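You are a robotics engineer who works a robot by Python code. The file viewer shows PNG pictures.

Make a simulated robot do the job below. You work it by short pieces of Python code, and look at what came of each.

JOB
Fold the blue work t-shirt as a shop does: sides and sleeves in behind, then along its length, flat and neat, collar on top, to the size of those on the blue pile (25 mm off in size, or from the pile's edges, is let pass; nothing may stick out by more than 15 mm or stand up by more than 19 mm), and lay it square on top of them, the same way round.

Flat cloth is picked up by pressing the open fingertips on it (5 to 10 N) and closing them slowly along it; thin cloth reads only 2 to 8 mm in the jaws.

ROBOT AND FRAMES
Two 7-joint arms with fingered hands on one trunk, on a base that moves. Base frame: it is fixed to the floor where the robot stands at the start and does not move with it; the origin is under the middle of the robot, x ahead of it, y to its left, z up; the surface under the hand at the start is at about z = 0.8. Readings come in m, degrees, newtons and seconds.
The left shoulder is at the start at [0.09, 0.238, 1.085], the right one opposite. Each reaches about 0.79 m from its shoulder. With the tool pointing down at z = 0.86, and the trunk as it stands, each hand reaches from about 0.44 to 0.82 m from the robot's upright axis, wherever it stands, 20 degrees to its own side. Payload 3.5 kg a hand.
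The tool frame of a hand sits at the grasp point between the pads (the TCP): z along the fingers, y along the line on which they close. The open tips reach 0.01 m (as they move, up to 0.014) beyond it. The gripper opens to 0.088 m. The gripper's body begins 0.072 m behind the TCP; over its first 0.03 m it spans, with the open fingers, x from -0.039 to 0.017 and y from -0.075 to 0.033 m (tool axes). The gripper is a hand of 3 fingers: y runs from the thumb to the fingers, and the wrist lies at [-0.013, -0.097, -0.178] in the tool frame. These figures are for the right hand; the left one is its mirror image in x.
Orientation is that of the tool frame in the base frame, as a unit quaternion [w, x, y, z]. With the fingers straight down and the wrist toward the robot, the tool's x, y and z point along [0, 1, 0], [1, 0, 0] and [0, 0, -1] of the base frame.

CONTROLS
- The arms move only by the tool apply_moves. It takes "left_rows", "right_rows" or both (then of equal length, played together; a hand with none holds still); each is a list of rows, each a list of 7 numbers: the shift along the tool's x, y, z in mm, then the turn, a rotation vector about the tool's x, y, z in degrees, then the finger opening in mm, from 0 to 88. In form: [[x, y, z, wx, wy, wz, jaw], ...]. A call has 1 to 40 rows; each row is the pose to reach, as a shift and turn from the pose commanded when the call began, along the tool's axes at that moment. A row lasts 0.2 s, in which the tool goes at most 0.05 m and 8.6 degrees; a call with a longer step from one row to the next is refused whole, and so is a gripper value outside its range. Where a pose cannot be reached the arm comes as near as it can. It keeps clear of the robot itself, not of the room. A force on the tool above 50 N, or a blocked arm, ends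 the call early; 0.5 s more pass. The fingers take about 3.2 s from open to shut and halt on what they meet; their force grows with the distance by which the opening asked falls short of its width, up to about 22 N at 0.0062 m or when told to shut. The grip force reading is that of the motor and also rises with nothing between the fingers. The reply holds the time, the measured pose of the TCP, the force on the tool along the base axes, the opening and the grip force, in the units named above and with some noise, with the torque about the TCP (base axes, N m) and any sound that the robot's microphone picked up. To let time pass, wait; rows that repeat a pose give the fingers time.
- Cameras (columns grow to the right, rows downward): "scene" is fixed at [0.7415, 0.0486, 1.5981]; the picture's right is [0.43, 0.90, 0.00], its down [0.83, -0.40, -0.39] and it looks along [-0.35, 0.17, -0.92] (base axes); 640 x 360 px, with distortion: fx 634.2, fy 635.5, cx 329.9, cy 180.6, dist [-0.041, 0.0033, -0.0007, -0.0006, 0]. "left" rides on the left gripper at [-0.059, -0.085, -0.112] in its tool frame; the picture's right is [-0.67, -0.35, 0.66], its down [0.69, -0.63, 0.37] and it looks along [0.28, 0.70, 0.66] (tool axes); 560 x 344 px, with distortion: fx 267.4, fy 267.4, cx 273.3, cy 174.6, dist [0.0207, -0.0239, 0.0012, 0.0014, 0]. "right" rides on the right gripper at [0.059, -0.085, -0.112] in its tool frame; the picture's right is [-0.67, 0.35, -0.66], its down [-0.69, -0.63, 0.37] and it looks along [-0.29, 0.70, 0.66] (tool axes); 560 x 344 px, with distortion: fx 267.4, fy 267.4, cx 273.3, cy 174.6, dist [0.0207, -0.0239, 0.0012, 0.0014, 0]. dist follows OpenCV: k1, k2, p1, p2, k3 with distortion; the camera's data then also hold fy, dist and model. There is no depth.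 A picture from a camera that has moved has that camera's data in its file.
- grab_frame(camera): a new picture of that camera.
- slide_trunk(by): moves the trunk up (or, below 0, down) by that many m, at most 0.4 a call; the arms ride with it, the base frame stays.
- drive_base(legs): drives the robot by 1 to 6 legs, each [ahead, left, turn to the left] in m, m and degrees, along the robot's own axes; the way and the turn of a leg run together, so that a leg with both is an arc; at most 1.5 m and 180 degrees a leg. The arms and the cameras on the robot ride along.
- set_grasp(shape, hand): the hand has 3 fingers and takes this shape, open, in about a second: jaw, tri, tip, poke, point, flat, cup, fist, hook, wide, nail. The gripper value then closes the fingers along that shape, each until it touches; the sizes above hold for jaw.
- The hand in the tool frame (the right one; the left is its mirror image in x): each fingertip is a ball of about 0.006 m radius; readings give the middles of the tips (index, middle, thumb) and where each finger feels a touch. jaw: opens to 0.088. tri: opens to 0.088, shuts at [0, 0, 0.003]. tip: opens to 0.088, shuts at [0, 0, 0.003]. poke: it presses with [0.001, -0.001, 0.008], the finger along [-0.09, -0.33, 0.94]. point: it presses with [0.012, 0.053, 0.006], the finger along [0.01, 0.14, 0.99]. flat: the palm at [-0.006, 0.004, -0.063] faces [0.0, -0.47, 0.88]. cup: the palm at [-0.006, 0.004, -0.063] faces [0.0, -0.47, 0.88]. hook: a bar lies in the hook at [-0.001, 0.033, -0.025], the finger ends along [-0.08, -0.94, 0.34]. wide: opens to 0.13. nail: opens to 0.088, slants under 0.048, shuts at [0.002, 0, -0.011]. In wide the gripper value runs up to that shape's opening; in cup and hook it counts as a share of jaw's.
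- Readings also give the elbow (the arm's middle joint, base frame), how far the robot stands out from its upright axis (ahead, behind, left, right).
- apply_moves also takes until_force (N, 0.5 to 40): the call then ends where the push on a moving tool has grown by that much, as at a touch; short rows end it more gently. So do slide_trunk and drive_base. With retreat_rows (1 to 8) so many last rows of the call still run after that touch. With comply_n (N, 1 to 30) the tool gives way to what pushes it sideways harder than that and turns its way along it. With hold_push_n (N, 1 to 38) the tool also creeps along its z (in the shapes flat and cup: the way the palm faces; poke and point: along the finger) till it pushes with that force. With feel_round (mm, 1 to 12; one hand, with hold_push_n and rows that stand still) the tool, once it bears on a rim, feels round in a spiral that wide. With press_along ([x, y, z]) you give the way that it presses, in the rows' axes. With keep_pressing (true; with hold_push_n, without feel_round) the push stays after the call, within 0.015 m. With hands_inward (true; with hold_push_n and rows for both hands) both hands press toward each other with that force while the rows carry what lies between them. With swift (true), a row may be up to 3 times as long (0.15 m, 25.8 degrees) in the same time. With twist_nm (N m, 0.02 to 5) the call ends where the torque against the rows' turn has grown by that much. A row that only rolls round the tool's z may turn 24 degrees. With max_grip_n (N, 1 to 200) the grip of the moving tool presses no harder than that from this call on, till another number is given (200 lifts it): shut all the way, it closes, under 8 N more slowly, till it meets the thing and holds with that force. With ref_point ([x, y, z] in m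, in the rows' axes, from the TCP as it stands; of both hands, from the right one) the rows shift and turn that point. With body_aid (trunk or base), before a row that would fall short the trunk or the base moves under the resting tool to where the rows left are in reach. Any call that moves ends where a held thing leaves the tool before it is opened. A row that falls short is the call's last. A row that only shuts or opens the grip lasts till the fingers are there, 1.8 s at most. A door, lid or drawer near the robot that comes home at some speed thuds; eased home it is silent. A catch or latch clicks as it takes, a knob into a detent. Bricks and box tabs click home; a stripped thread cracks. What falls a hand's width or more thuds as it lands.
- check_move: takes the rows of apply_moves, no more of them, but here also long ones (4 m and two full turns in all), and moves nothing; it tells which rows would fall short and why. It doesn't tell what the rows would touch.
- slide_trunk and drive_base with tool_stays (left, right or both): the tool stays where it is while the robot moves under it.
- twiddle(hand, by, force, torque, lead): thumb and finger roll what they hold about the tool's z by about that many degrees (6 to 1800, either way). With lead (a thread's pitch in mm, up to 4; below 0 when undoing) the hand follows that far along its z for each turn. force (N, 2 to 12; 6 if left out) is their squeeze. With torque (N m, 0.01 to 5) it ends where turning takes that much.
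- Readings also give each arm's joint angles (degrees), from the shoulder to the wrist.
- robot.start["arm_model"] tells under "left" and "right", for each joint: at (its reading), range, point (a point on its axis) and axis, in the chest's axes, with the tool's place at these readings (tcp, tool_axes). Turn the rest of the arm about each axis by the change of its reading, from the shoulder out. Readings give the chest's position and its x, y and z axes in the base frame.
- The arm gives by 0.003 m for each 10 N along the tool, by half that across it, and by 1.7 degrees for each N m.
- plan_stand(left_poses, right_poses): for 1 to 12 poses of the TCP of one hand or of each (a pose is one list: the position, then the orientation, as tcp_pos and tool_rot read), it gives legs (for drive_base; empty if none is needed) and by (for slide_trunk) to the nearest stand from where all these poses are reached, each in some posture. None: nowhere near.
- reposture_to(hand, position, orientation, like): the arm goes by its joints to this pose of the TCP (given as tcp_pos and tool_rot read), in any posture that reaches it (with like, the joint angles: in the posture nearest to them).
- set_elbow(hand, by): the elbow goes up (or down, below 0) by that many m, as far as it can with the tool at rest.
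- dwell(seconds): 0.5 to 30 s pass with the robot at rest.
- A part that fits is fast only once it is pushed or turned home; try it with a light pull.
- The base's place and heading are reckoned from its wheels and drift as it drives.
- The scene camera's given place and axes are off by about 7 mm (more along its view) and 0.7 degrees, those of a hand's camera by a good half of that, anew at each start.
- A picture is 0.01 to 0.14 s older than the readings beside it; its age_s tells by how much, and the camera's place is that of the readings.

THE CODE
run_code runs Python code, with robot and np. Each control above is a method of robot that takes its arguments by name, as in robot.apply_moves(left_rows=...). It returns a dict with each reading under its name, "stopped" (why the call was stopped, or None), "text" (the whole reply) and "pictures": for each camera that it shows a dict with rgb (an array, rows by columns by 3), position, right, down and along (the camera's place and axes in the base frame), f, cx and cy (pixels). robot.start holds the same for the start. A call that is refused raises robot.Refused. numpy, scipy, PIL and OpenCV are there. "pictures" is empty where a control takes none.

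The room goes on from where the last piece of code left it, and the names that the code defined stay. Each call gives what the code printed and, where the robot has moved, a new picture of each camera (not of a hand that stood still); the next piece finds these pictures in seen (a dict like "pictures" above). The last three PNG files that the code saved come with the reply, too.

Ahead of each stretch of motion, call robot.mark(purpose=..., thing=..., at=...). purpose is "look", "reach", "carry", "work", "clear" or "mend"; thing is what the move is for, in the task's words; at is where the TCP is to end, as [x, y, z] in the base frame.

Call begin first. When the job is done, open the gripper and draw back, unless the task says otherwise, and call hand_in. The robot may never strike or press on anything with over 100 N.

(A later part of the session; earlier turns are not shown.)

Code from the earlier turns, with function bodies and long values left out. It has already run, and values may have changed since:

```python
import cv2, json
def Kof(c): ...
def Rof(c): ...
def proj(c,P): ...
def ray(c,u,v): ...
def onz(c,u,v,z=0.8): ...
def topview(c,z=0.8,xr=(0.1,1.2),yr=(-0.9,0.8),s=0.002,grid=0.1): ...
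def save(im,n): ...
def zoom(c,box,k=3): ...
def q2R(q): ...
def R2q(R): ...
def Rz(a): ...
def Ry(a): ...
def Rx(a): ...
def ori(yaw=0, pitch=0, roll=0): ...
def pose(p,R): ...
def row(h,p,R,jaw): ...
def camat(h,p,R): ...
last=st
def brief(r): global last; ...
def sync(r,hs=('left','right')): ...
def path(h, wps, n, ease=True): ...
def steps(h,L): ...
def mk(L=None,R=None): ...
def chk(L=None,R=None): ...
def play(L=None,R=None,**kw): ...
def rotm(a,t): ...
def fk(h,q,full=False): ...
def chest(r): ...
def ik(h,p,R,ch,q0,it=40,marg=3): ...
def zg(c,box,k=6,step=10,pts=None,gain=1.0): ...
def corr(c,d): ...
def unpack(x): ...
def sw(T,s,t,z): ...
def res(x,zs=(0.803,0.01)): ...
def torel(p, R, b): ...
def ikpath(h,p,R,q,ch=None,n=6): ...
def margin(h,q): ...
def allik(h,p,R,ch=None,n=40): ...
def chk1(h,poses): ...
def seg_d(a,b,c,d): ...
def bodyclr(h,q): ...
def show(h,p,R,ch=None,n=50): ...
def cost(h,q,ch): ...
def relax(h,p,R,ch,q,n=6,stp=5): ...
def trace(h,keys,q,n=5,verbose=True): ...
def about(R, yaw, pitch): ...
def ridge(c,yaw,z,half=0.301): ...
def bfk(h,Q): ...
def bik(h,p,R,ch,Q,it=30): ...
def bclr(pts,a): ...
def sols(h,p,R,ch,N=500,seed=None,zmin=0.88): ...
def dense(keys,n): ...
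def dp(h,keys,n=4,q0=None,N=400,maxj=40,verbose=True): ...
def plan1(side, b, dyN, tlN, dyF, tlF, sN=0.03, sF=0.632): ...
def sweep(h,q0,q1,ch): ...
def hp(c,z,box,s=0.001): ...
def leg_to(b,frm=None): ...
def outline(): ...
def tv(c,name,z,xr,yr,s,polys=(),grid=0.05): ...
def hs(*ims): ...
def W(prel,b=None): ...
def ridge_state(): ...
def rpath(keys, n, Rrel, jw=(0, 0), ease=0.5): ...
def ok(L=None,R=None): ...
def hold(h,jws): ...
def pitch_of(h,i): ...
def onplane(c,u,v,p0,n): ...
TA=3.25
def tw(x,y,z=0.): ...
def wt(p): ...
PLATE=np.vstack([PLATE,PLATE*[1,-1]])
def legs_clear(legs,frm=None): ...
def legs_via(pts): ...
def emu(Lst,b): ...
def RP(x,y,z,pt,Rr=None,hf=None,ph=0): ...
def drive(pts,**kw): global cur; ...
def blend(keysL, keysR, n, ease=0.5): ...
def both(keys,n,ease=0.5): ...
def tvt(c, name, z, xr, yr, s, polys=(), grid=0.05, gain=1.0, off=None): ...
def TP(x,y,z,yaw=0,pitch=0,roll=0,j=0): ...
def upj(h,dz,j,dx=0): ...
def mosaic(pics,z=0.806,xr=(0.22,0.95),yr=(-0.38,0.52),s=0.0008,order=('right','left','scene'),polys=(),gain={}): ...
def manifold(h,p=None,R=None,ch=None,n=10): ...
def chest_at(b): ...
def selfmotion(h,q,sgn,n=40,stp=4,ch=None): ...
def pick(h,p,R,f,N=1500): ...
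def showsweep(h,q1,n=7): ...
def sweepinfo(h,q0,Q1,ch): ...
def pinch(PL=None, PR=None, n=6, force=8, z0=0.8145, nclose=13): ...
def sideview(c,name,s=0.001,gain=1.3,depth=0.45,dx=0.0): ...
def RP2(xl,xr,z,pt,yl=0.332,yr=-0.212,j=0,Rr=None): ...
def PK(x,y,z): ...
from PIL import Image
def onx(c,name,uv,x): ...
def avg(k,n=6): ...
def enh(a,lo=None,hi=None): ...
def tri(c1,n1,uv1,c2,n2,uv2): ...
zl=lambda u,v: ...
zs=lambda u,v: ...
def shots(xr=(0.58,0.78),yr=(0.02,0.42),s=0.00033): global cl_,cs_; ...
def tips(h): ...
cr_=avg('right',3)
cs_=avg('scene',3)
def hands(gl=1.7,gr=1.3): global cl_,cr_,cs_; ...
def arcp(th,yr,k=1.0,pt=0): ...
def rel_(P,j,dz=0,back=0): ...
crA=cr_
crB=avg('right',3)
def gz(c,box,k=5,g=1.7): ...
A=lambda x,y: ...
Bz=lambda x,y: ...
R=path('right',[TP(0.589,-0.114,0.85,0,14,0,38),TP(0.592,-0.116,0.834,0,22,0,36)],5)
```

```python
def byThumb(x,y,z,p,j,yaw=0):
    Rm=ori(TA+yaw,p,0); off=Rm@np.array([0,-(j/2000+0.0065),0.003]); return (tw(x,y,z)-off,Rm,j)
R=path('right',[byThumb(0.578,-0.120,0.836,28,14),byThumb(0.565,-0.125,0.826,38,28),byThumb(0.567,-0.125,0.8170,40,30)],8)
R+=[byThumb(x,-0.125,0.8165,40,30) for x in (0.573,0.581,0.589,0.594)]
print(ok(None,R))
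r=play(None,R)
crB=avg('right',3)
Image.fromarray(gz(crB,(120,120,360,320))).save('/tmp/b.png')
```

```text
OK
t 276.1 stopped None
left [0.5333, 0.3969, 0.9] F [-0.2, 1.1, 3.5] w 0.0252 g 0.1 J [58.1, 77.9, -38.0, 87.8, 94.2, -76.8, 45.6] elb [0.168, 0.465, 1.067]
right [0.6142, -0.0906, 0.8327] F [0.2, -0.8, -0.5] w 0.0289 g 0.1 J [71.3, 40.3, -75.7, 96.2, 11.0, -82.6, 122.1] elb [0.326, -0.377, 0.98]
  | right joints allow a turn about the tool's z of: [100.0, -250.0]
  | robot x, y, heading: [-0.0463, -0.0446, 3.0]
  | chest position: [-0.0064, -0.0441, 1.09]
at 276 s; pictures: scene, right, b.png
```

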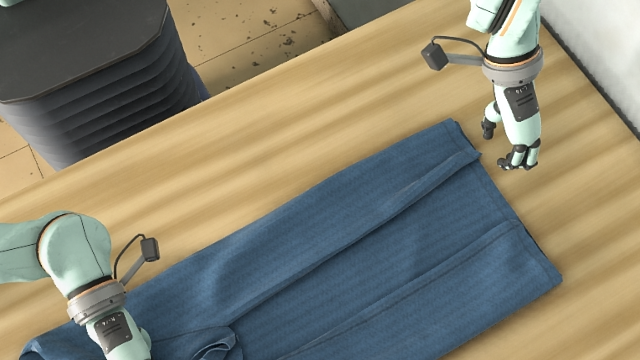

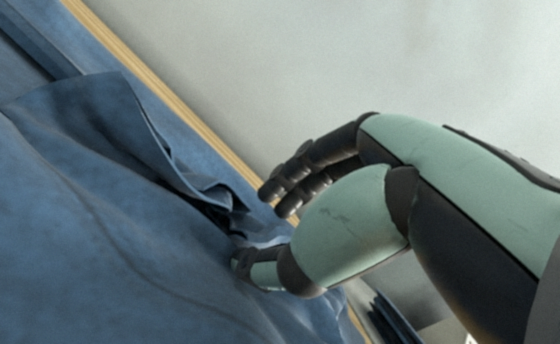

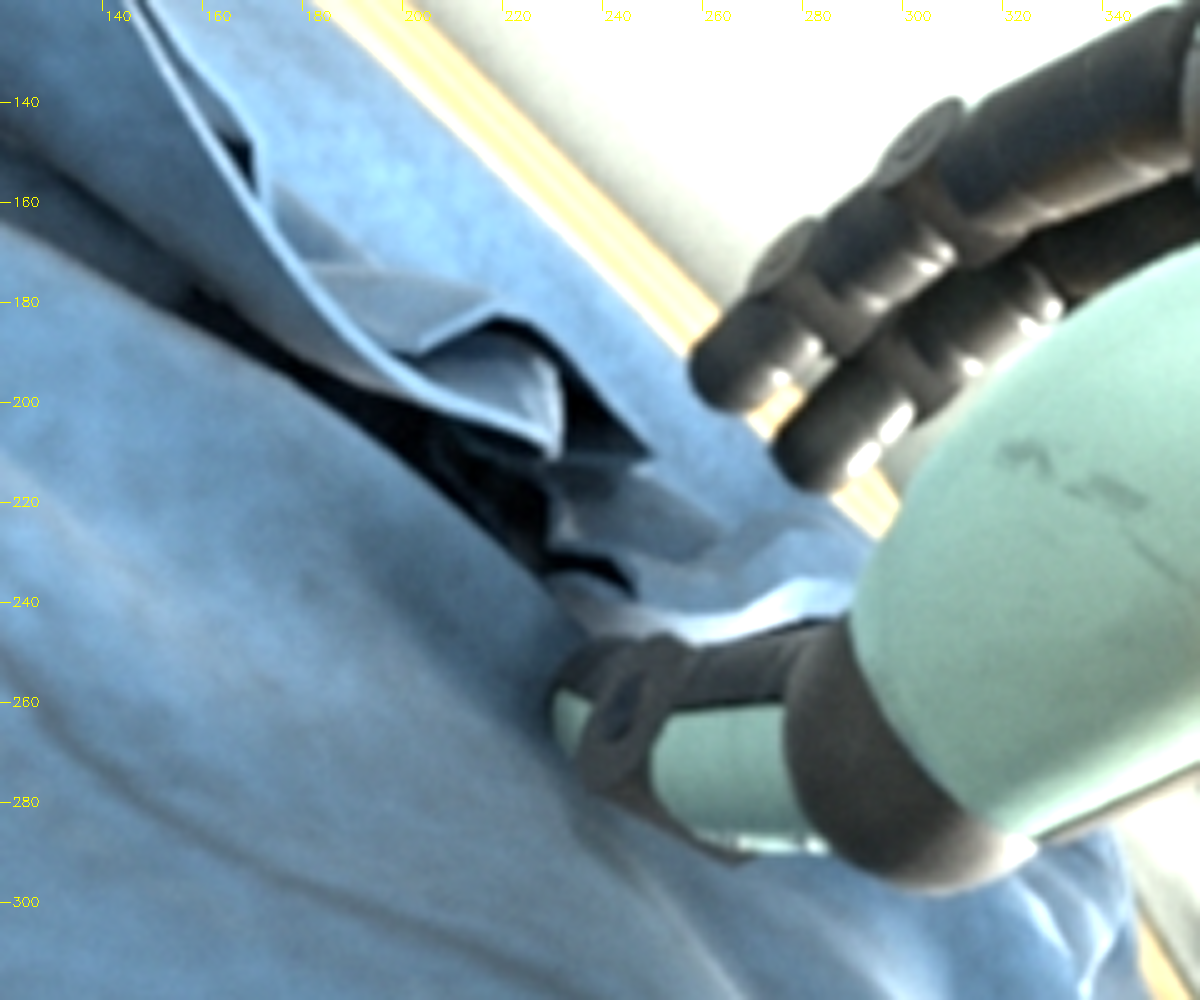

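```python
R=[byThumb(0.594,-0.125,0.817,p,j) for p,j in [(35,29),(29,27),(24,25),(20,21),(18,17),(18,13),(18,9),(18,4),(18,0),(18,0)]]
r=play(None,R)
crB=avg('right',3)
Image.fromarray(gz(crB,(120,120,360,320))).save('/tmp/b.png')
```

```text
t 278.9 stopped None
left [0.5332, 0.397, 0.8998] F [-0.4, 0.7, 4.2] w 0.0252 g 0.1 J [58.0, 77.8, -38.1, 87.7, 94.0, -76.7, 45.5] elb [0.167, 0.465, 1.068]
right [0.6049, -0.0912, 0.8217] F [-0.5, -0.8, -0.3] w 0.0051 g 22.3 J [78.7, 41.7, -74.9, 93.6, 41.8, -79.1, 108.2] elb [0.341, -0.371, 1.019]
  | right joints allow a turn about the tool's z of: [100.0, -50.0]
  | robot x, y, heading: [-0.0463, -0.0446, 3.0]
  | chest position: [-0.0067, -0.0441, 1.0909]
at 279 s; pictures: scene, right, b.png
```

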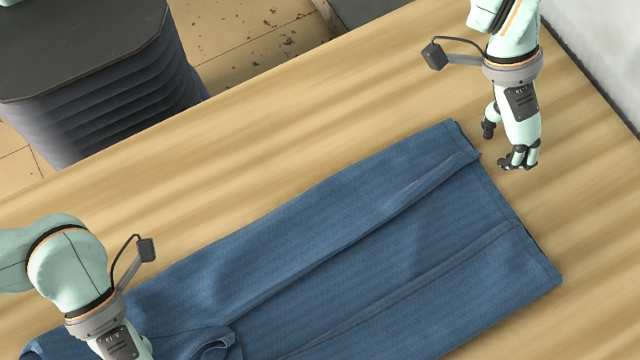

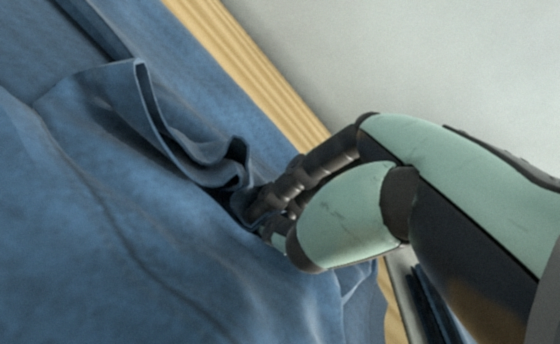

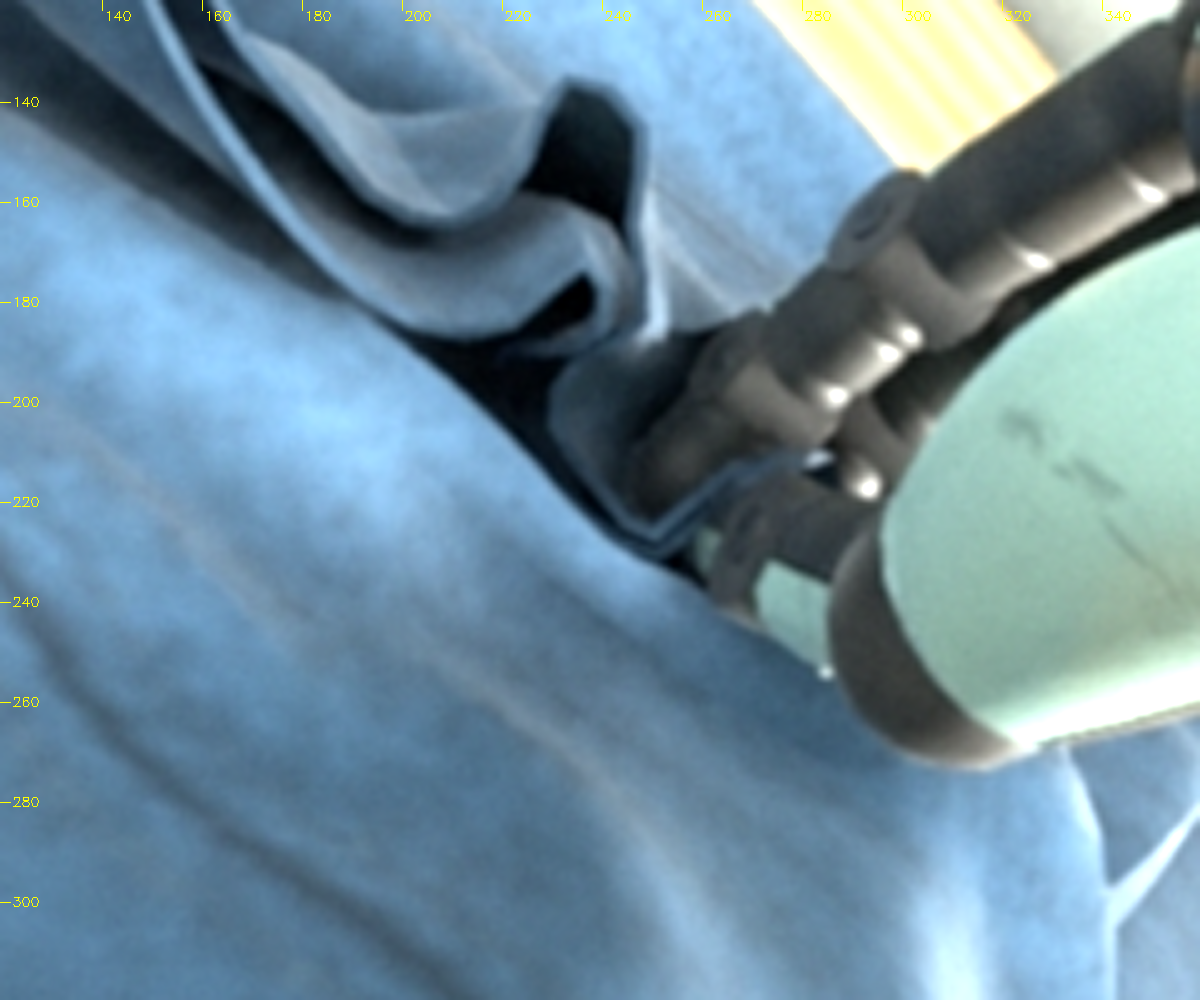

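```python
robot.mark(purpose='mend',thing='blue work t-shirt, near sleeve laid flat',at=list(map(float,tw(0.66,-0.13,0.828))))
R=path('right',[TP(0.606,-0.127,0.848,0,12,0,0),TP(0.63,-0.129,0.866,0,0,0,0),TP(0.652,-0.131,0.852,0,-10,0,0),TP(0.661,-0.132,0.832,0,-16,0,0)],11)
o=ok(None,R); print(o)
if o=='OK': r=play(None,R)
hands(gr=1.6)
Image.fromarray(tvt(cs_,'scene',0.808,(0.35,0.8),(-0.35,0.45),0.0007,gain=1.3)).save('/tmp/b.png')
```

```text
OK
t 282.3 stopped None
left [0.5334, 0.3968, 0.9001] F [-0.8, -0.1, 3.3] w 0.0252 g 0.0 J [58.0, 77.8, -38.1, 87.9, 94.0, -76.7, 45.7] elb [0.167, 0.465, 1.068]
right [0.6696, -0.0941, 0.8319] F [1.2, -2.4, -0.2] w 0.002 g 22.4 J [93.6, 17.8, -64.7, 26.3, 91.4, -79.4, 51.5] elb [0.361, -0.228, 1.059]
  | right joints allow a turn about the tool's z of: [10.0, -20.0]
  | robot x, y, heading: [-0.0463, -0.0446, 3.0]
  | chest position: [-0.0063, -0.0438, 1.0909]
at 282 s; pictures: scene, right, a.png, b.png
```

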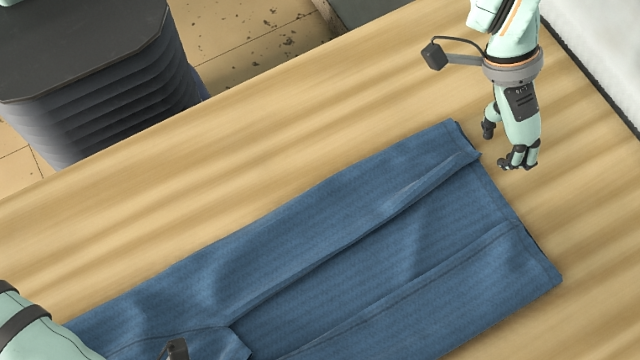

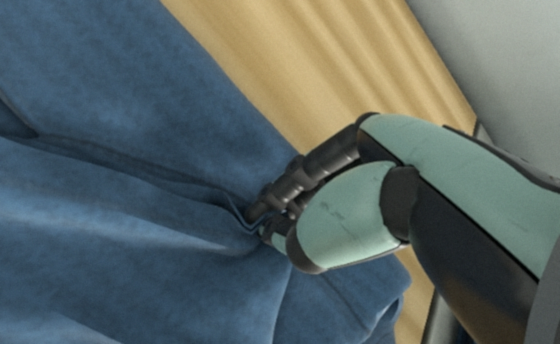

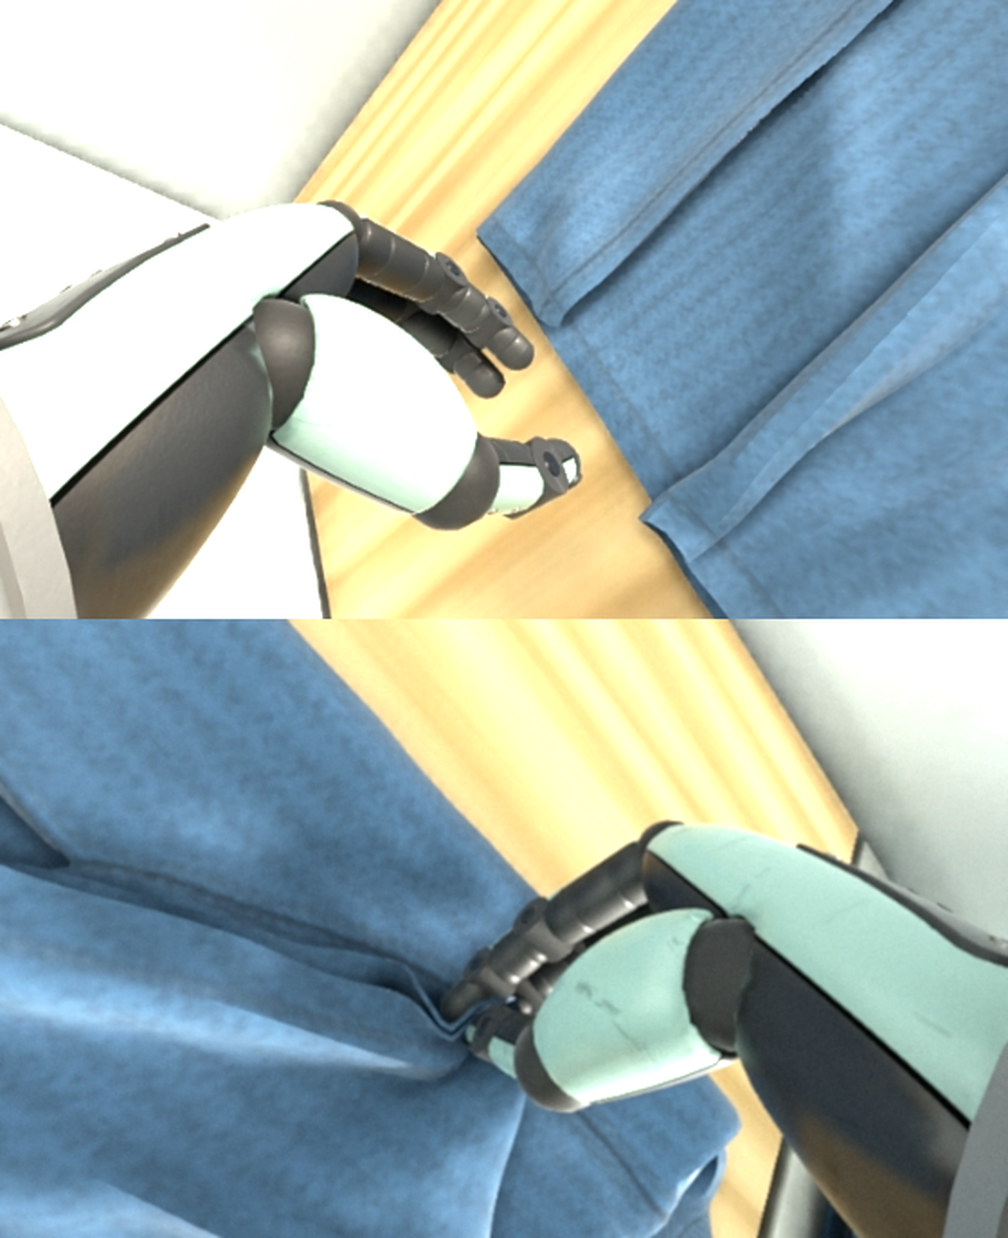

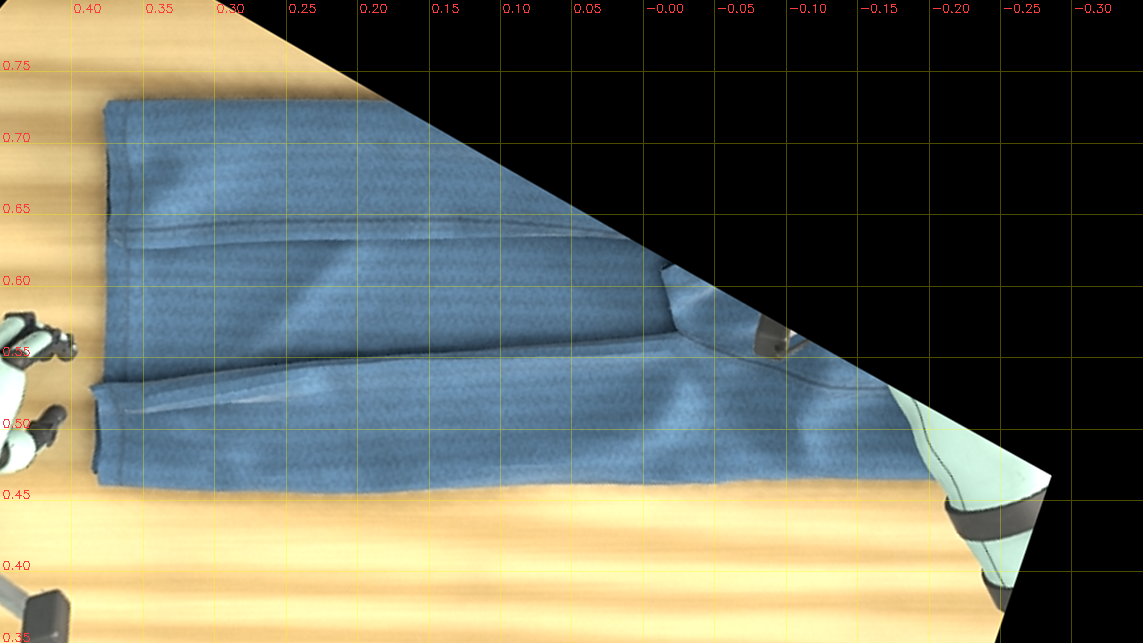

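```python
robot.mark(purpose='clear',thing='blue work t-shirt, near sleeve',at=list(map(float,tw(0.55,-0.12,0.99))))
R=[TP(0.661,-0.132,0.829,0,-16,0,7),TP(0.661,-0.132,0.828,0,-15,0,14),TP(0.662,-0.132,0.829,0,-13,0,20),TP(0.663,-0.132,0.836,0,-11,0,26),TP(0.662,-0.132,0.85,0,-8,0,30)]
r=play(None,R)
R=path('right',[TP(0.64,-0.13,0.90,0,0,0,34),TP(0.55,-0.12,0.99,0,0,0,34)],8)
o=ok(None,R); print(o)
if o=='OK': r=play(None,R)
hands(gr=1.4)
Image.fromarray(tvt(cs_,'scene',0.808,(0.35,0.8),(-0.35,0.45),0.0007,gain=1.3)).save('/tmp/b.png')
Image.fromarray(tvt(cr_,'right',0.808,(0.42,0.78),(-0.36,0.2),0.0005,gain=1.6)).save('/tmp/c.png')
```

```text
t 283.9 stopped None
left [0.5334, 0.3973, 0.8997] F [-1.1, 0.2, 3.7] w 0.0252 g 0.0 J [58.0, 77.8, -38.1, 87.8, 94.0, -76.7, 45.6] elb [0.167, 0.465, 1.068]
right [0.6688, -0.0946, 0.8495] F [1.8, -1.4, -0.6] w 0.0275 g 0.1 J [90.9, 28.4, -67.8, 50.1, 83.8, -77.2, 66.1] elb [0.364, -0.286, 1.059]
  | right joints allow a turn about the tool's z of: [30.0, -40.0]
  | robot x, y, heading: [-0.0463, -0.0446, 3.0]
  | chest position: [-0.0062, -0.0437, 1.0908]
OK
t 285.9 stopped None
left [0.5331, 0.3971, 0.8999] F [-1.3, 0.4, 4.0] w 0.0252 g 0.1 J [58.0, 77.8, -38.1, 87.7, 94.1, -76.7, 45.5] elb [0.168, 0.465, 1.068]
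right [0.5555, -0.0888, 0.9901] F [0.3, -1.7, 0.8] w 0.032 g 0.1 J [101.4, 49.7, -69.7, 97.9, 93.2, -98.2, 102.0] elb [0.348, -0.374, 1.146]
  | right joints allow a turn about the tool's z of: [90.0, -130.0]
  | robot x, y, heading: [-0.0463, -0.0446, 3.0]
  | chest position: [-0.0069, -0.044, 1.0906]
at 286 s; pictures: scene, right, a.png, b.png, c.png
```

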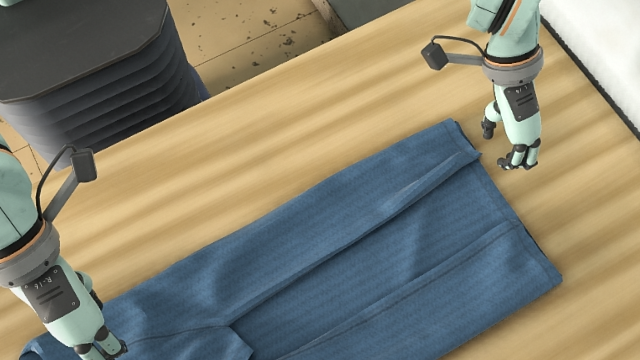

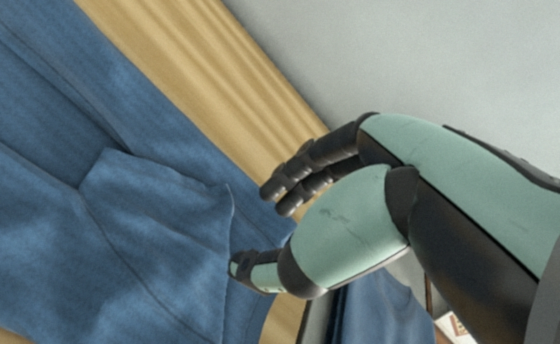

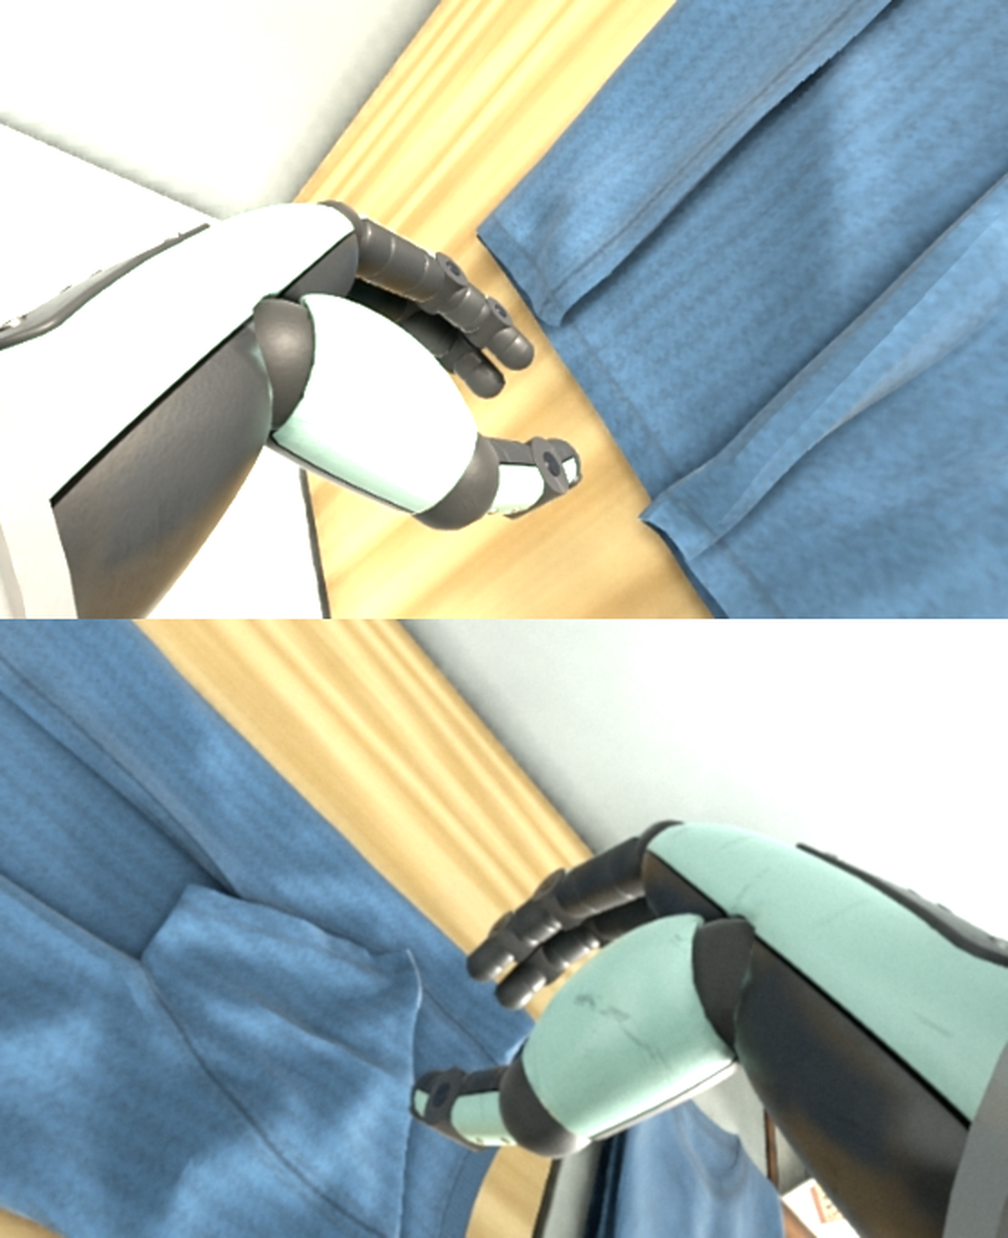

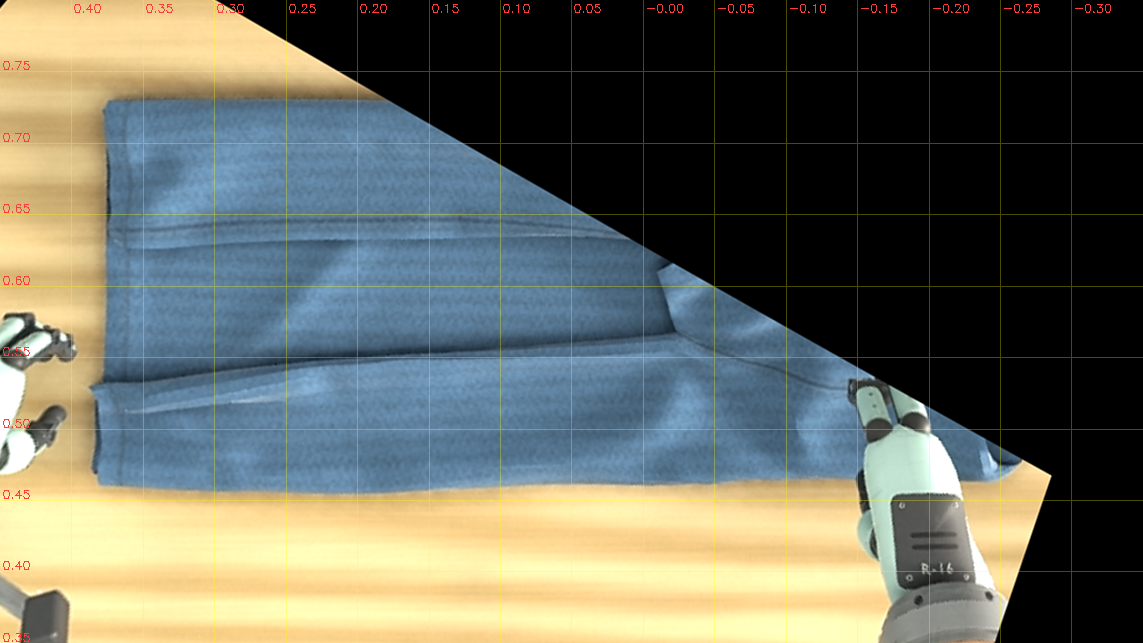

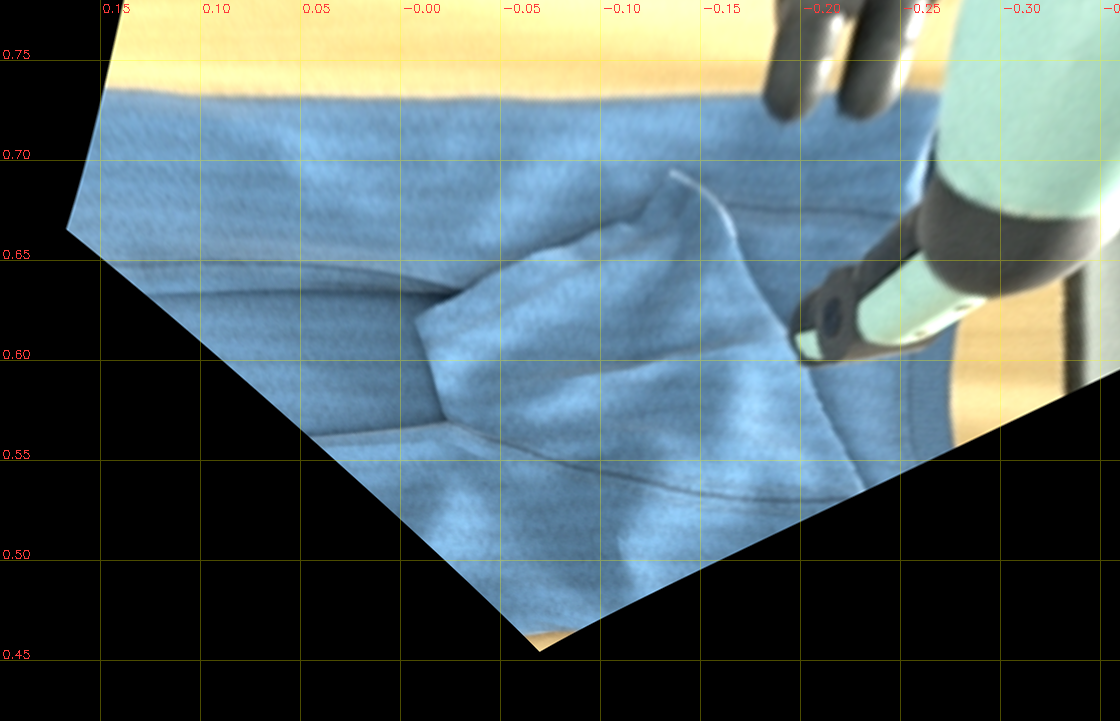

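```python
print(PLATE)
def branch(h,P,b,N=500):
    Q,c,el=sols(h,np.array(P[0]),P[1],chest_at(b),N,zmin=0.85)
    if not len(Q): return Q,el,np.zeros(0)
    k=(Q[:,5]<5)&(Q[:,2]<70)&(Q[:,0]>-50); Q=Q[k]; el=el[k]
    return Q,el,np.array([margin(h,q) for q in Q])
def summ(h,P,b):
    Q,el,m=branch(h,P,b)
    if not len(Q): return 'none'
    i=np.argmin(np.abs(el[:,2]-1.04)); return f"m{m[i]:.0f}/{m.max():.0f} {Q[i].round().astype(int)} el{el[i].round(2)}"
for b in [(0.02,0.0,45),(0.02,0.04,45),(0.02,0.04,55),(0.02,0.08,35),(0.02,0.08,55),(0.02,0.02,65)]:
    print(b,legs_clear([[0,0,0]],b))
    for yw in (60,80):
        print('  L',yw,summ('left',TP(0.485,0.36,0.812,yw),b)); print('  R',yw,summ('right',TP(0.705,0.36,0.812,yw),b))
```

```text
[[ 0.199  0.08 ]
 [ 0.184  0.12 ]
 [ 0.145  0.15 ]
 [ 0.1    0.157]
 [-0.15   0.157]
 [ 0.199 -0.08 ]
 [ 0.184 -0.12 ]
 [ 0.145 -0.15 ]
 [ 0.1   -0.157]
 [-0.15  -0.157]]
(0.02, 0.0, 45) (np.float64(0.028), (np.float64(0.02), np.float64(0.0), 45.0))
  L 60 m41/41 [  91   18  -79   75   76 -103  130] el[0.15 0.42 1.04]
  R 60 m36/36 [ 86  35 -73  38  98 -50  16] el[0.51 0.06 1.04]
  L 80 m22/27 [  93   11  -79   64   86 -115  150] el[0.18 0.39 1.04]
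  R 80 none
(0.02, 0.04, 45) (np.float64(0.026), (np.float64(0.02), np.float64(0.04), 45.0))
  L 60 m35/36 [  92   14  -80   76   79 -107  137] el[0.16 0.45 1.04]
  R 60 m53/53 [ 82  45 -70  55  91 -51  26] el[0.54 0.05 1.04]
  L 80 m16/24 [  94    7  -80   65   90 -119  156] el[0.19 0.42 1.04]
  R 80 m41/41 [ 83  42 -70  43 118 -54 -15] el[0.53 0.07 1.04]
(0.02, 0.04, 55) (np.float64(0.035), (np.float64(0.02), np.float64(0.04), 55.0))
  L 60 m22/23 [ 95  -1 -79  60  74 -99 125] el[0.14 0.4  1.04]
  R 60 m70/70 [ 70  63 -61  72  85 -52  35] el[0.56 0.04 1.04]
  L 80 m13/13 [  98  -10  -79   44   82 -109  141] el[0.16 0.36 1.04]
  R 80 m53/60 [ 72  62 -64  62 111 -51  -5] el[0.56 0.05 1.04]
(0.02, 0.08, 35) (np.float64(0.021), (np.float64(0.02), np.float64(0.08), 35.0))
  L 60 m18/24 [  89   24  -80   90   86 -119  154] el[0.2  0.5  1.04]
  R 60 m45/45 [ 86  33 -72  47  95 -51  17] el[0.51 0.06 1.04]
  L 80 m1/14 [ 106   18 -100   80  106 -109  171] el[0.24 0.46 1.11]
  R 80 m26/26 [ 88  27 -70  28 123 -58 -24] el[0.49 0.09 1.04]
(0.02, 0.08, 55) (np.float64(0.032), (np.float64(0.02), np.float64(0.08), 55.0))
  L 60 m19/19 [  98   -4  -81   62   78 -102  131] el[0.15 0.43 1.04]
  R 60 m64/65 [ 61  68 -53  80  83 -54  36] el[0.57 0.04 1.03]
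  L 80 m9/10 [  99  -14  -79   45   85 -113  146] el[0.17 0.38 1.04]
  R 80 m57/69 [ 64  68 -56  72 107 -52  -3] el[0.57 0.04 1.04]
(0.02, 0.02, 65) (np.float64(0.043), (np.float64(0.02), np.float64(0.02), 65.0))
  L 60 m5/5 [100 -18 -76  36  69 -85 105] el[0.13 0.32 1.04]
  R 60 m66/67 [ 55  74 -48  78  83 -53  38] el[0.57 0.03 1.04]
  L 80 none
  R 80 m57/67 [ 56  73 -49  70 107 -51  -1] el[0.57 0.04 1.04]
at 286 s; pictures: none, as the robot has not moved
```

```python
BA=(0.018,0.03,45)
b0=last['robot x, y, heading']
for t in (0,0.33,0.66,1):
    b=tuple(np.array(b0)*(1-t)+np.array(BA)*t)
    for yw in (35,55):
        Q,el,m=branch('left',TP(0.485,0.35,0.87,yw),b); print(np.round(b,2),yw,summ('left',TP(0.485,0.35,0.87,yw),b),'max el y',el[:,1].max().round(3))
print('apex')
for y,z in [(0.27,0.95),(0.19,1.04),(0.05,1.08),(0.03,0.83)]:
    print(y,z,'L',summ('left',TP(0.485,y,z,60),BA)); print('        R',summ('right',TP(0.705,y,z,70),BA))
print('end')
for b in [(0.04,-0.25,45),(0.05,-0.45,45),(0.10,-0.55,45),(0.12,-0.6,55),(0.15,-0.65,65)]:
    print(b,legs_clear([[0,0,0]],b))
    for P in [(-0.08,1.04,70,0),(-0.24,0.83,75,25),(-0.24,0.815,85,35)]:
        print('  ',P,'L',summ('left',TP(0.485,*P),b)); print('                        R',summ('right',TP(0.705,*P),b))
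```

```text
[-0.05 -0.04  3.  ] 35 m32/33 [  43   77  -29  112   77 -101  107] el[0.13 0.48 1.04] max el y 0.479
[-0.05 -0.04  3.  ] 55 m35/35 [  51   74  -37  109   85 -121  136] el[0.16 0.46 1.03] max el y 0.465
[-0.03 -0.02 16.86] 35 m37/38 [  69   62  -55  107   76 -103  112] el[0.14 0.49 1.04] max el y 0.494
[-0.03 -0.02 16.86] 55 m33/34 [  74   56  -58  103   86 -122  139] el[0.17 0.47 1.04] max el y 0.476
[-0.    0.   30.72] 35 m46/47 [  82   42  -65   98   75 -102  111] el[0.14 0.49 1.04] max el y 0.492
[-0.    0.   30.72] 55 m35/36 [  85   37  -67   93   84 -120  137] el[0.17 0.47 1.04] max el y 0.47
[2.0e-02 3.0e-02 4.5e+01] 35 m45/49 [ 89  22 -69  87  74 -99 107] el[0.13 0.47 1.04] max el y 0.476
[2.0e-02 3.0e-02 4.5e+01] 55 m39/40 [  90   16  -68   81   80 -117  131] el[0.16 0.45 1.04] max el y 0.451
apex
0.27 0.95 L m8/34 [  92    1  -51   78   96 -156  156] el[0.2  0.38 1.04]
        R m65/70 [ 72  57 -35  73  99 -84  21] el[ 0.55 -0.04  1.05]
0.19 1.04 L m3/28 [ 114   -4  -53   67  120 -161  169] el[0.22 0.33 1.13]
        R m50/54 [  68   59   -9   81  108 -114   30] el[ 0.55 -0.06  1.04]
0.05 1.08 L none
        R m30/37 [  54   68   14   86  127 -134   35] el[ 0.55 -0.14  1.04]
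0.03 0.83 L none
        R m52/52 [ 20  83 -14  92 112 -58  -9] el[ 0.5  -0.24  1.04]
end
(0.04, -0.25, 45) (np.float64(0.022), (np.float64(0.04), np.float64(-0.25), 45.0))
   (-0.08, 1.04, 70, 0) L m3/25 [ 124    0  -68   64  128 -145  169] el[0.23 0.04 1.19]
                        R m49/55 [  68   56   -8   81  106 -115   32] el[ 0.57 -0.33  1.04]
   (-0.24, 0.83, 75, 25) L none
                        R m6/52 [  7  86 -14  92 158 -31 -70] el[ 0.5  -0.55  1.05]
   (-0.24, 0.815, 85, 35) L none
                        R m1/49 [  20   85  -35   79 -163  -50 -100] el[ 0.52 -0.53  1.04]
(0.05, -0.45, 45) (np.float64(0.145), (np.float64(0.05), np.float64(-0.45), 45.0))
   (-0.08, 1.04, 70, 0) L m2/40 [  90  -21   10   70   22 -152  102] el[ 0.25 -0.18  1.02]
                        R m19/20 [103  21  18  21  44 -94   2] el[ 0.5  -0.33  1.14]
   (-0.24, 0.83, 75, 25) L m1/3 [  77  -19  -64   58   59 -159  171] el[ 0.22 -0.2   0.95]
                        R m44/61 [ 60  72 -62  85 120 -14 -32] el[ 0.58 -0.61  1.04]
   (-0.24, 0.815, 85, 35) L none
                        R m9/58 [  64   70  -76   74 -155  -30 -110] el[ 0.58 -0.59  1.04]
(0.1, -0.55, 45) (np.float64(0.139), (np.float64(0.1), np.float64(-0.55), 45.0))
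   (-0.08, 1.04, 70, 0) L m2/48 [  90   22  -31   78   97 -162  139] el[ 0.21 -0.1   1.06]
                        R none
   (-0.24, 0.83, 75, 25) L m2/16 [  96    8  -92   84   97 -150 -170] el[ 0.27 -0.17  1.04]
                        R m62/63 [ 73  60 -74  82  65 -13  27] el[ 0.63 -0.63  1.04]
   (-0.24, 0.815, 85, 35) L m4/12 [  99   -3 -102   68  113 -160 -153] el[ 0.29 -0.23  1.04]
                        R m26/61 [  75   59  -86   73 -138  -18 -128] el[ 0.63 -0.62  1.04]
(0.12, -0.6, 55) (np.float64(0.136), (np.float64(0.12), np.float64(-0.6), 55.0))
   (-0.08, 1.04, 70, 0) L m12/52 [  93  -11   14   60   17 -130   77] el[ 0.25 -0.25  1.04]
                        R none
   (-0.24, 0.83, 75, 25) L m3/22 [  95    4  -90   79   78 -134  169] el[ 0.23 -0.21  1.04]
                        R m56/57 [ 66  68 -68  88  42 -17  54] el[ 0.67 -0.63  1.04]
   (-0.24, 0.815, 85, 35) L m3/13 [  76   -8  -74   63   55 -153  169] el[ 0.22 -0.27  0.94]
                        R m17/65 [  68   68  -80   80 -113  -13 -155] el[ 0.67 -0.63  1.04]
(0.15, -0.65, 65) (np.float64(0.116), (np.float64(0.15), np.float64(-0.65), 65.0))
   (-0.08, 1.04, 70, 0) L m13/33 [ 106  -10   16   34   12 -107   67] el[ 0.23 -0.29  1.1 ]
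                        R none
   (-0.24, 0.83, 75, 25) L m18/24 [  98    1  -92   74   67 -117  154] el[ 0.2  -0.26  1.04]
                        R m50/51 [ 56  75 -59  94  31 -24  69] el[ 0.7  -0.63  1.04]
   (-0.24, 0.815, 85, 35) L m4/13 [ 101  -11 -104   59   77 -125  168] el[ 0.24 -0.31  1.04]
                        R m9/58 [ 57  75 -69  87 -73 -11 163] el[ 0.7  -0.64  1.04]
at 286 s; pictures: none, as the robot has not moved
```

```python
for BA in [(0.018,0.03,45),(0.018,0.03,40),(0.018,0.01,45)]:
    print(BA,legs_clear([[0,0,0]],BA))
    for y,z,pt in [(0.36,0.812,0),(0.27,0.95,0),(0.19,1.04,0),(0.19,1.04,15),(0.12,1.06,10)]:
        print(' ',y,z,pt,'L',summ('left',TP(0.485,y,z,40,pt),BA)); print('                 R',summ('right',TP(0.705,y,z,65,pt),BA))
print('end')
for b in [(0.10,-0.58,45),(0.12,-0.62,50),(0.15,-0.65,55)]:
    print(b,legs_clear([[0,0,0]],b))
    for y,z,pt in [(-0.10,1.02,15),(-0.24,0.83,25),(-0.24,0.815,35),(-0.24,0.815,0),(-0.1,1.0,30),(-0.05,1.17,45)]:
        print(' ',y,z,pt,'L',summ('left',TP(0.485,y,z,45,pt),b)); print('                 R',summ('right',TP(0.705,y,z,75,pt),b))
```

```text
(0.018, 0.03, 45) (np.float64(0.028), (np.float64(0.018), np.float64(0.03), 45.0))
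  0.36 0.812 0 L m45/45 [ 91  22 -80  83  70 -90 113] el[0.14 0.47 1.04]
                 R m46/46 [ 83  42 -71  48  99 -50  13] el[0.53 0.05 1.04]
  0.27 0.95 0 L m31/42 [  91    8  -53   86   84 -133  125] el[0.18 0.41 1.04]
                 R m69/69 [ 71  56 -32  75  94 -87  28] el[ 0.55 -0.03  1.04]
  0.19 1.04 0 L m3/35 [ 101   -7  -40   77  100 -161  144] el[0.22 0.34 1.08]
                 R m49/56 [  67   58   -8   83  104 -115   36] el[ 0.55 -0.06  1.04]
  0.19 1.04 15 L m2/32 [  97   -7  -46   87   87 -162  145] el[0.21 0.34 1.05]
                 R m50/50 [ 57  71 -13  94 100 -80  26] el[ 0.55 -0.14  1.05]
  0.12 1.06 10 L m2/25 [ 109  -15  -44   74   96 -162  151] el[0.23 0.28 1.1 ]
                 R m50/50 [  50   70    4   94  110 -101   28] el[ 0.54 -0.15  1.04]
(0.018, 0.03, 40) (np.float64(0.026), (np.float64(0.018), np.float64(0.03), 40.0))
  0.36 0.812 0 L m52/52 [ 88  29 -79  89  70 -94 117] el[0.15 0.49 1.04]
                 R m31/31 [ 87  29 -68  33 103 -52   3] el[0.5  0.07 1.04]
  0.27 0.95 0 L m27/44 [  90   15  -54   92   90 -137  132] el[0.19 0.43 1.04]
                 R m66/67 [ 77  47 -34  68  92 -87  25] el[ 0.54 -0.03  1.04]
  0.19 1.04 0 L m2/40 [ 102    3  -46   83  112 -162  154] el[0.23 0.36 1.09]
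                 R m47/59 [  73   49  -10   77  100 -117   34] el[ 0.54 -0.05  1.04]
  0.19 1.04 15 L m2/29 [ 103    4  -54   92  103 -162  158] el[0.23 0.37 1.09]
                 R m55/55 [ 64  62 -17  89  97 -84  25] el[ 0.54 -0.13  1.04]
  0.12 1.06 10 L m2/30 [ 112   -5  -52   79  110 -162  162] el[0.24 0.31 1.12]
                 R m54/54 [  60   61   -1   90  106 -105   29] el[ 0.54 -0.14  1.03]
(0.018, 0.01, 45) (np.float64(0.029), (np.float64(0.018), np.float64(0.01), 45.0))
  0.36 0.812 0 L m46/47 [ 90  23 -80  82  69 -88 110] el[0.13 0.46 1.04]
                 R m37/37 [ 85  36 -71  39 102 -50   8] el[0.51 0.06 1.04]
  0.27 0.95 0 L m34/44 [  91   11  -54   86   84 -129  122] el[0.17 0.41 1.04]
                 R m69/69 [ 74  53 -34  71  93 -85  27] el[ 0.55 -0.03  1.04]
  0.19 1.04 0 L m2/37 [  99   -6  -37   78   99 -162  142] el[0.21 0.32 1.07]
                 R m11/59 [  90    7   58   81   44 -153   11] el[0.44 0.14 1.04]
  0.19 1.04 15 L m3/34 [  94   -7  -43   88   82 -161  140] el[0.21 0.32 1.04]
                 R m21/53 [  90    2   68   93   41 -143   -5] el[0.42 0.16 1.03]
  0.12 1.06 10 L m5/28 [ 108  -11  -46   76   97 -159  149] el[0.22 0.28 1.1 ]
                 R m52/52 [ 54  70  -1  92 108 -98  29] el[ 0.55 -0.16  1.04]
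end
(0.1, -0.58, 45) (np.float64(0.146), (np.float64(0.1), np.float64(-0.58), 45.0))
  -0.1 1.02 15 L m46/46 [  82   37  -40   98   69 -117   98] el[ 0.14 -0.08  1.04]
                 R none
  -0.24 0.83 25 L m24/40 [  90   27  -92  105   53 -113  148] el[ 0.2  -0.12  1.04]
                 R m69/69 [ 77  55 -77  75  70 -12  23] el[ 0.63 -0.63  1.04]
  -0.24 0.815 35 L m11/41 [  91   23 -101  103   47 -119  161] el[ 0.21 -0.14  1.04]
                 R m7/70 [ 79  55 -90  75 -67 -13 165] el[ 0.63 -0.62  1.04]
  -0.24 0.815 0 L m49/49 [  86   28  -77   95   71 -101  123] el[ 0.19 -0.12  1.03]
                 R m55/56 [ 82  44 -70  57  99 -51  10] el[ 0.61 -0.56  1.04]
  -0.1 1.0 30 L m36/37 [  80   43  -52  108   50 -105  106] el[ 0.11 -0.07  1.04]
                 R m42/42 [ 85  24 -25  44  72 -49  -3] el[ 0.56 -0.48  1.04]
  -0.05 1.17 45 L m42/42 [  81   36  -26  102   39 -102   78] el[ 0.14 -0.08  1.04]
                 R none
(0.12, -0.62, 50) (np.float64(0.132), (np.float64(0.12), np.float64(-0.62), 50.0))
  -0.1 1.02 15 L m53/53 [  83   35  -40   91   65 -107   87] el[ 0.13 -0.13  1.04]
                 R none
  -0.24 0.83 25 L m32/41 [  91   28  -92  103   47 -103  140] el[ 0.17 -0.15  1.05]
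                 R m66/67 [ 77  57 -79  78  47 -14  51] el[ 0.66 -0.63  1.05]
  -0.24 0.815 35 L m19/42 [  92   25 -101  102   39 -109  153] el[ 0.19 -0.16  1.04]
                 R m28/67 [ 77  57 -87  77 -44 -15 144] el[ 0.66 -0.63  1.04]
  -0.24 0.815 0 L m51/52 [ 88  28 -79  92  70 -93 115] el[ 0.17 -0.15  1.04]
                 R m58/58 [ 81  46 -70  60  96 -51  17] el[ 0.63 -0.57  1.04]
  -0.1 1.0 30 L m42/43 [ 81  42 -53 102  47 -93  97] el[ 0.1  -0.11  1.04]
                 R m42/43 [ 85  26 -26  44  68 -47   3] el[ 0.58 -0.49  1.04]
  -0.05 1.17 45 L m49/49 [ 82  33 -25  95  37 -92  70] el[ 0.13 -0.13  1.04]
                 R none
(0.15, -0.65, 55) (np.float64(0.109), (np.float64(0.15), np.float64(-0.65), 55.0))
  -0.1 1.02 15 L m56/57 [  84   33  -39   87   64 -101   79] el[ 0.13 -0.16  1.04]
                 R m21/21 [ 99  15  17  23  35 -69  -2] el[ 0.55 -0.44  1.11]
  -0.24 0.83 25 L m39/41 [ 89  30 -90 104  42 -96 133] el[ 0.15 -0.17  1.04]
                 R m60/62 [ 73  60 -73  84  36 -21  63] el[ 0.69 -0.64  1.04]
  -0.24 0.815 35 L m25/42 [  90   27 -101  102   33 -102  147] el[ 0.17 -0.18  1.04]
                 R m44/62 [ 74  60 -85  83 -26 -22 128] el[ 0.69 -0.63  1.04]
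  -0.24 0.815 0 L m52/52 [ 89  29 -80  92  68 -87 109] el[ 0.16 -0.18  1.04]
                 R m65/65 [ 79  50 -68  67  89 -52  27] el[ 0.67 -0.58  1.04]
  -0.1 1.0 30 L m46/46 [ 82  41 -53  98  45 -85  90] el[ 0.09 -0.15  1.04]
                 R m17/51 [ 94  -6  68  52   9 -66 -31] el[ 0.48 -0.42  1.04]
  -0.05 1.17 45 L m53/53 [ 83  31 -23  91  36 -84  63] el[ 0.13 -0.16  1.04]
                 R m21/22 [104  16  17  23  41 -42 -16] el[ 0.55 -0.44  1.14]
at 286 s; pictures: none, as the robot has not moved
```

```python
BA=(0.018,0.025,44)
robot.mark(purpose='reach',thing='blue work t-shirt, both hem corners',at=list(map(float,tw(0.705,0.36,0.812))))
PRr=emu([TP(0.70,0.31,0.92,63,0,0,36)],BA)[0]; print(wt(PRr[0]))
L=path('left',[TP(0.485,0.345,0.88,40,0,0,36)],9); R=path('right',[PRr],9)
o=ok(L,R); print(o,steps('left',L),steps('right',R))
if o=='OK': r=play(L,R)
cr_=avg('right',3); cs_=avg('scene',3)
Image.fromarray(tvt(cr_,'right',0.808,(0.42,0.78),(-0.36,0.1),0.0004,gain=1.6)).save('/tmp/c.png')
print(legs_clear(legs_via([BA])))
```

```text
[ 0.65258278 -0.27253206  0.92      ]
OK (np.float64(0.0104975419516652), np.float64(5.583206195474466)) (np.float64(0.027251413644709847), np.float64(3.0480109739368957))
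t 288.3 stopped None
left [0.4646, 0.3722, 0.8806] F [0.0, -0.6, 3.1] w 0.035 g 0.0 J [56.0, 84.1, -45.3, 114.0, 81.1, -99.6, 118.0] elb [0.144, 0.476, 1.082]
right [0.6667, -0.2358, 0.9202] F [0.6, -2.2, 0.0] w 0.0343 g 0.0 J [84.1, 55.4, -58.5, 69.5, 96.5, -68.7, 29.2] elb [0.328, -0.425, 1.079]
  | left joints allow a turn about the tool's z of: [160.0, -40.0]
  | right joints allow a turn about the tool's z of: [100.0, -40.0]
  | robot x, y, heading: [-0.0463, -0.0446, 3.0]
  | chest position: [-0.006, -0.0447, 1.0891]
(np.float64(0.028), (np.float64(0.018), np.float64(0.025), 44.0))
at 288 s; pictures: scene, right, left, c.png
```

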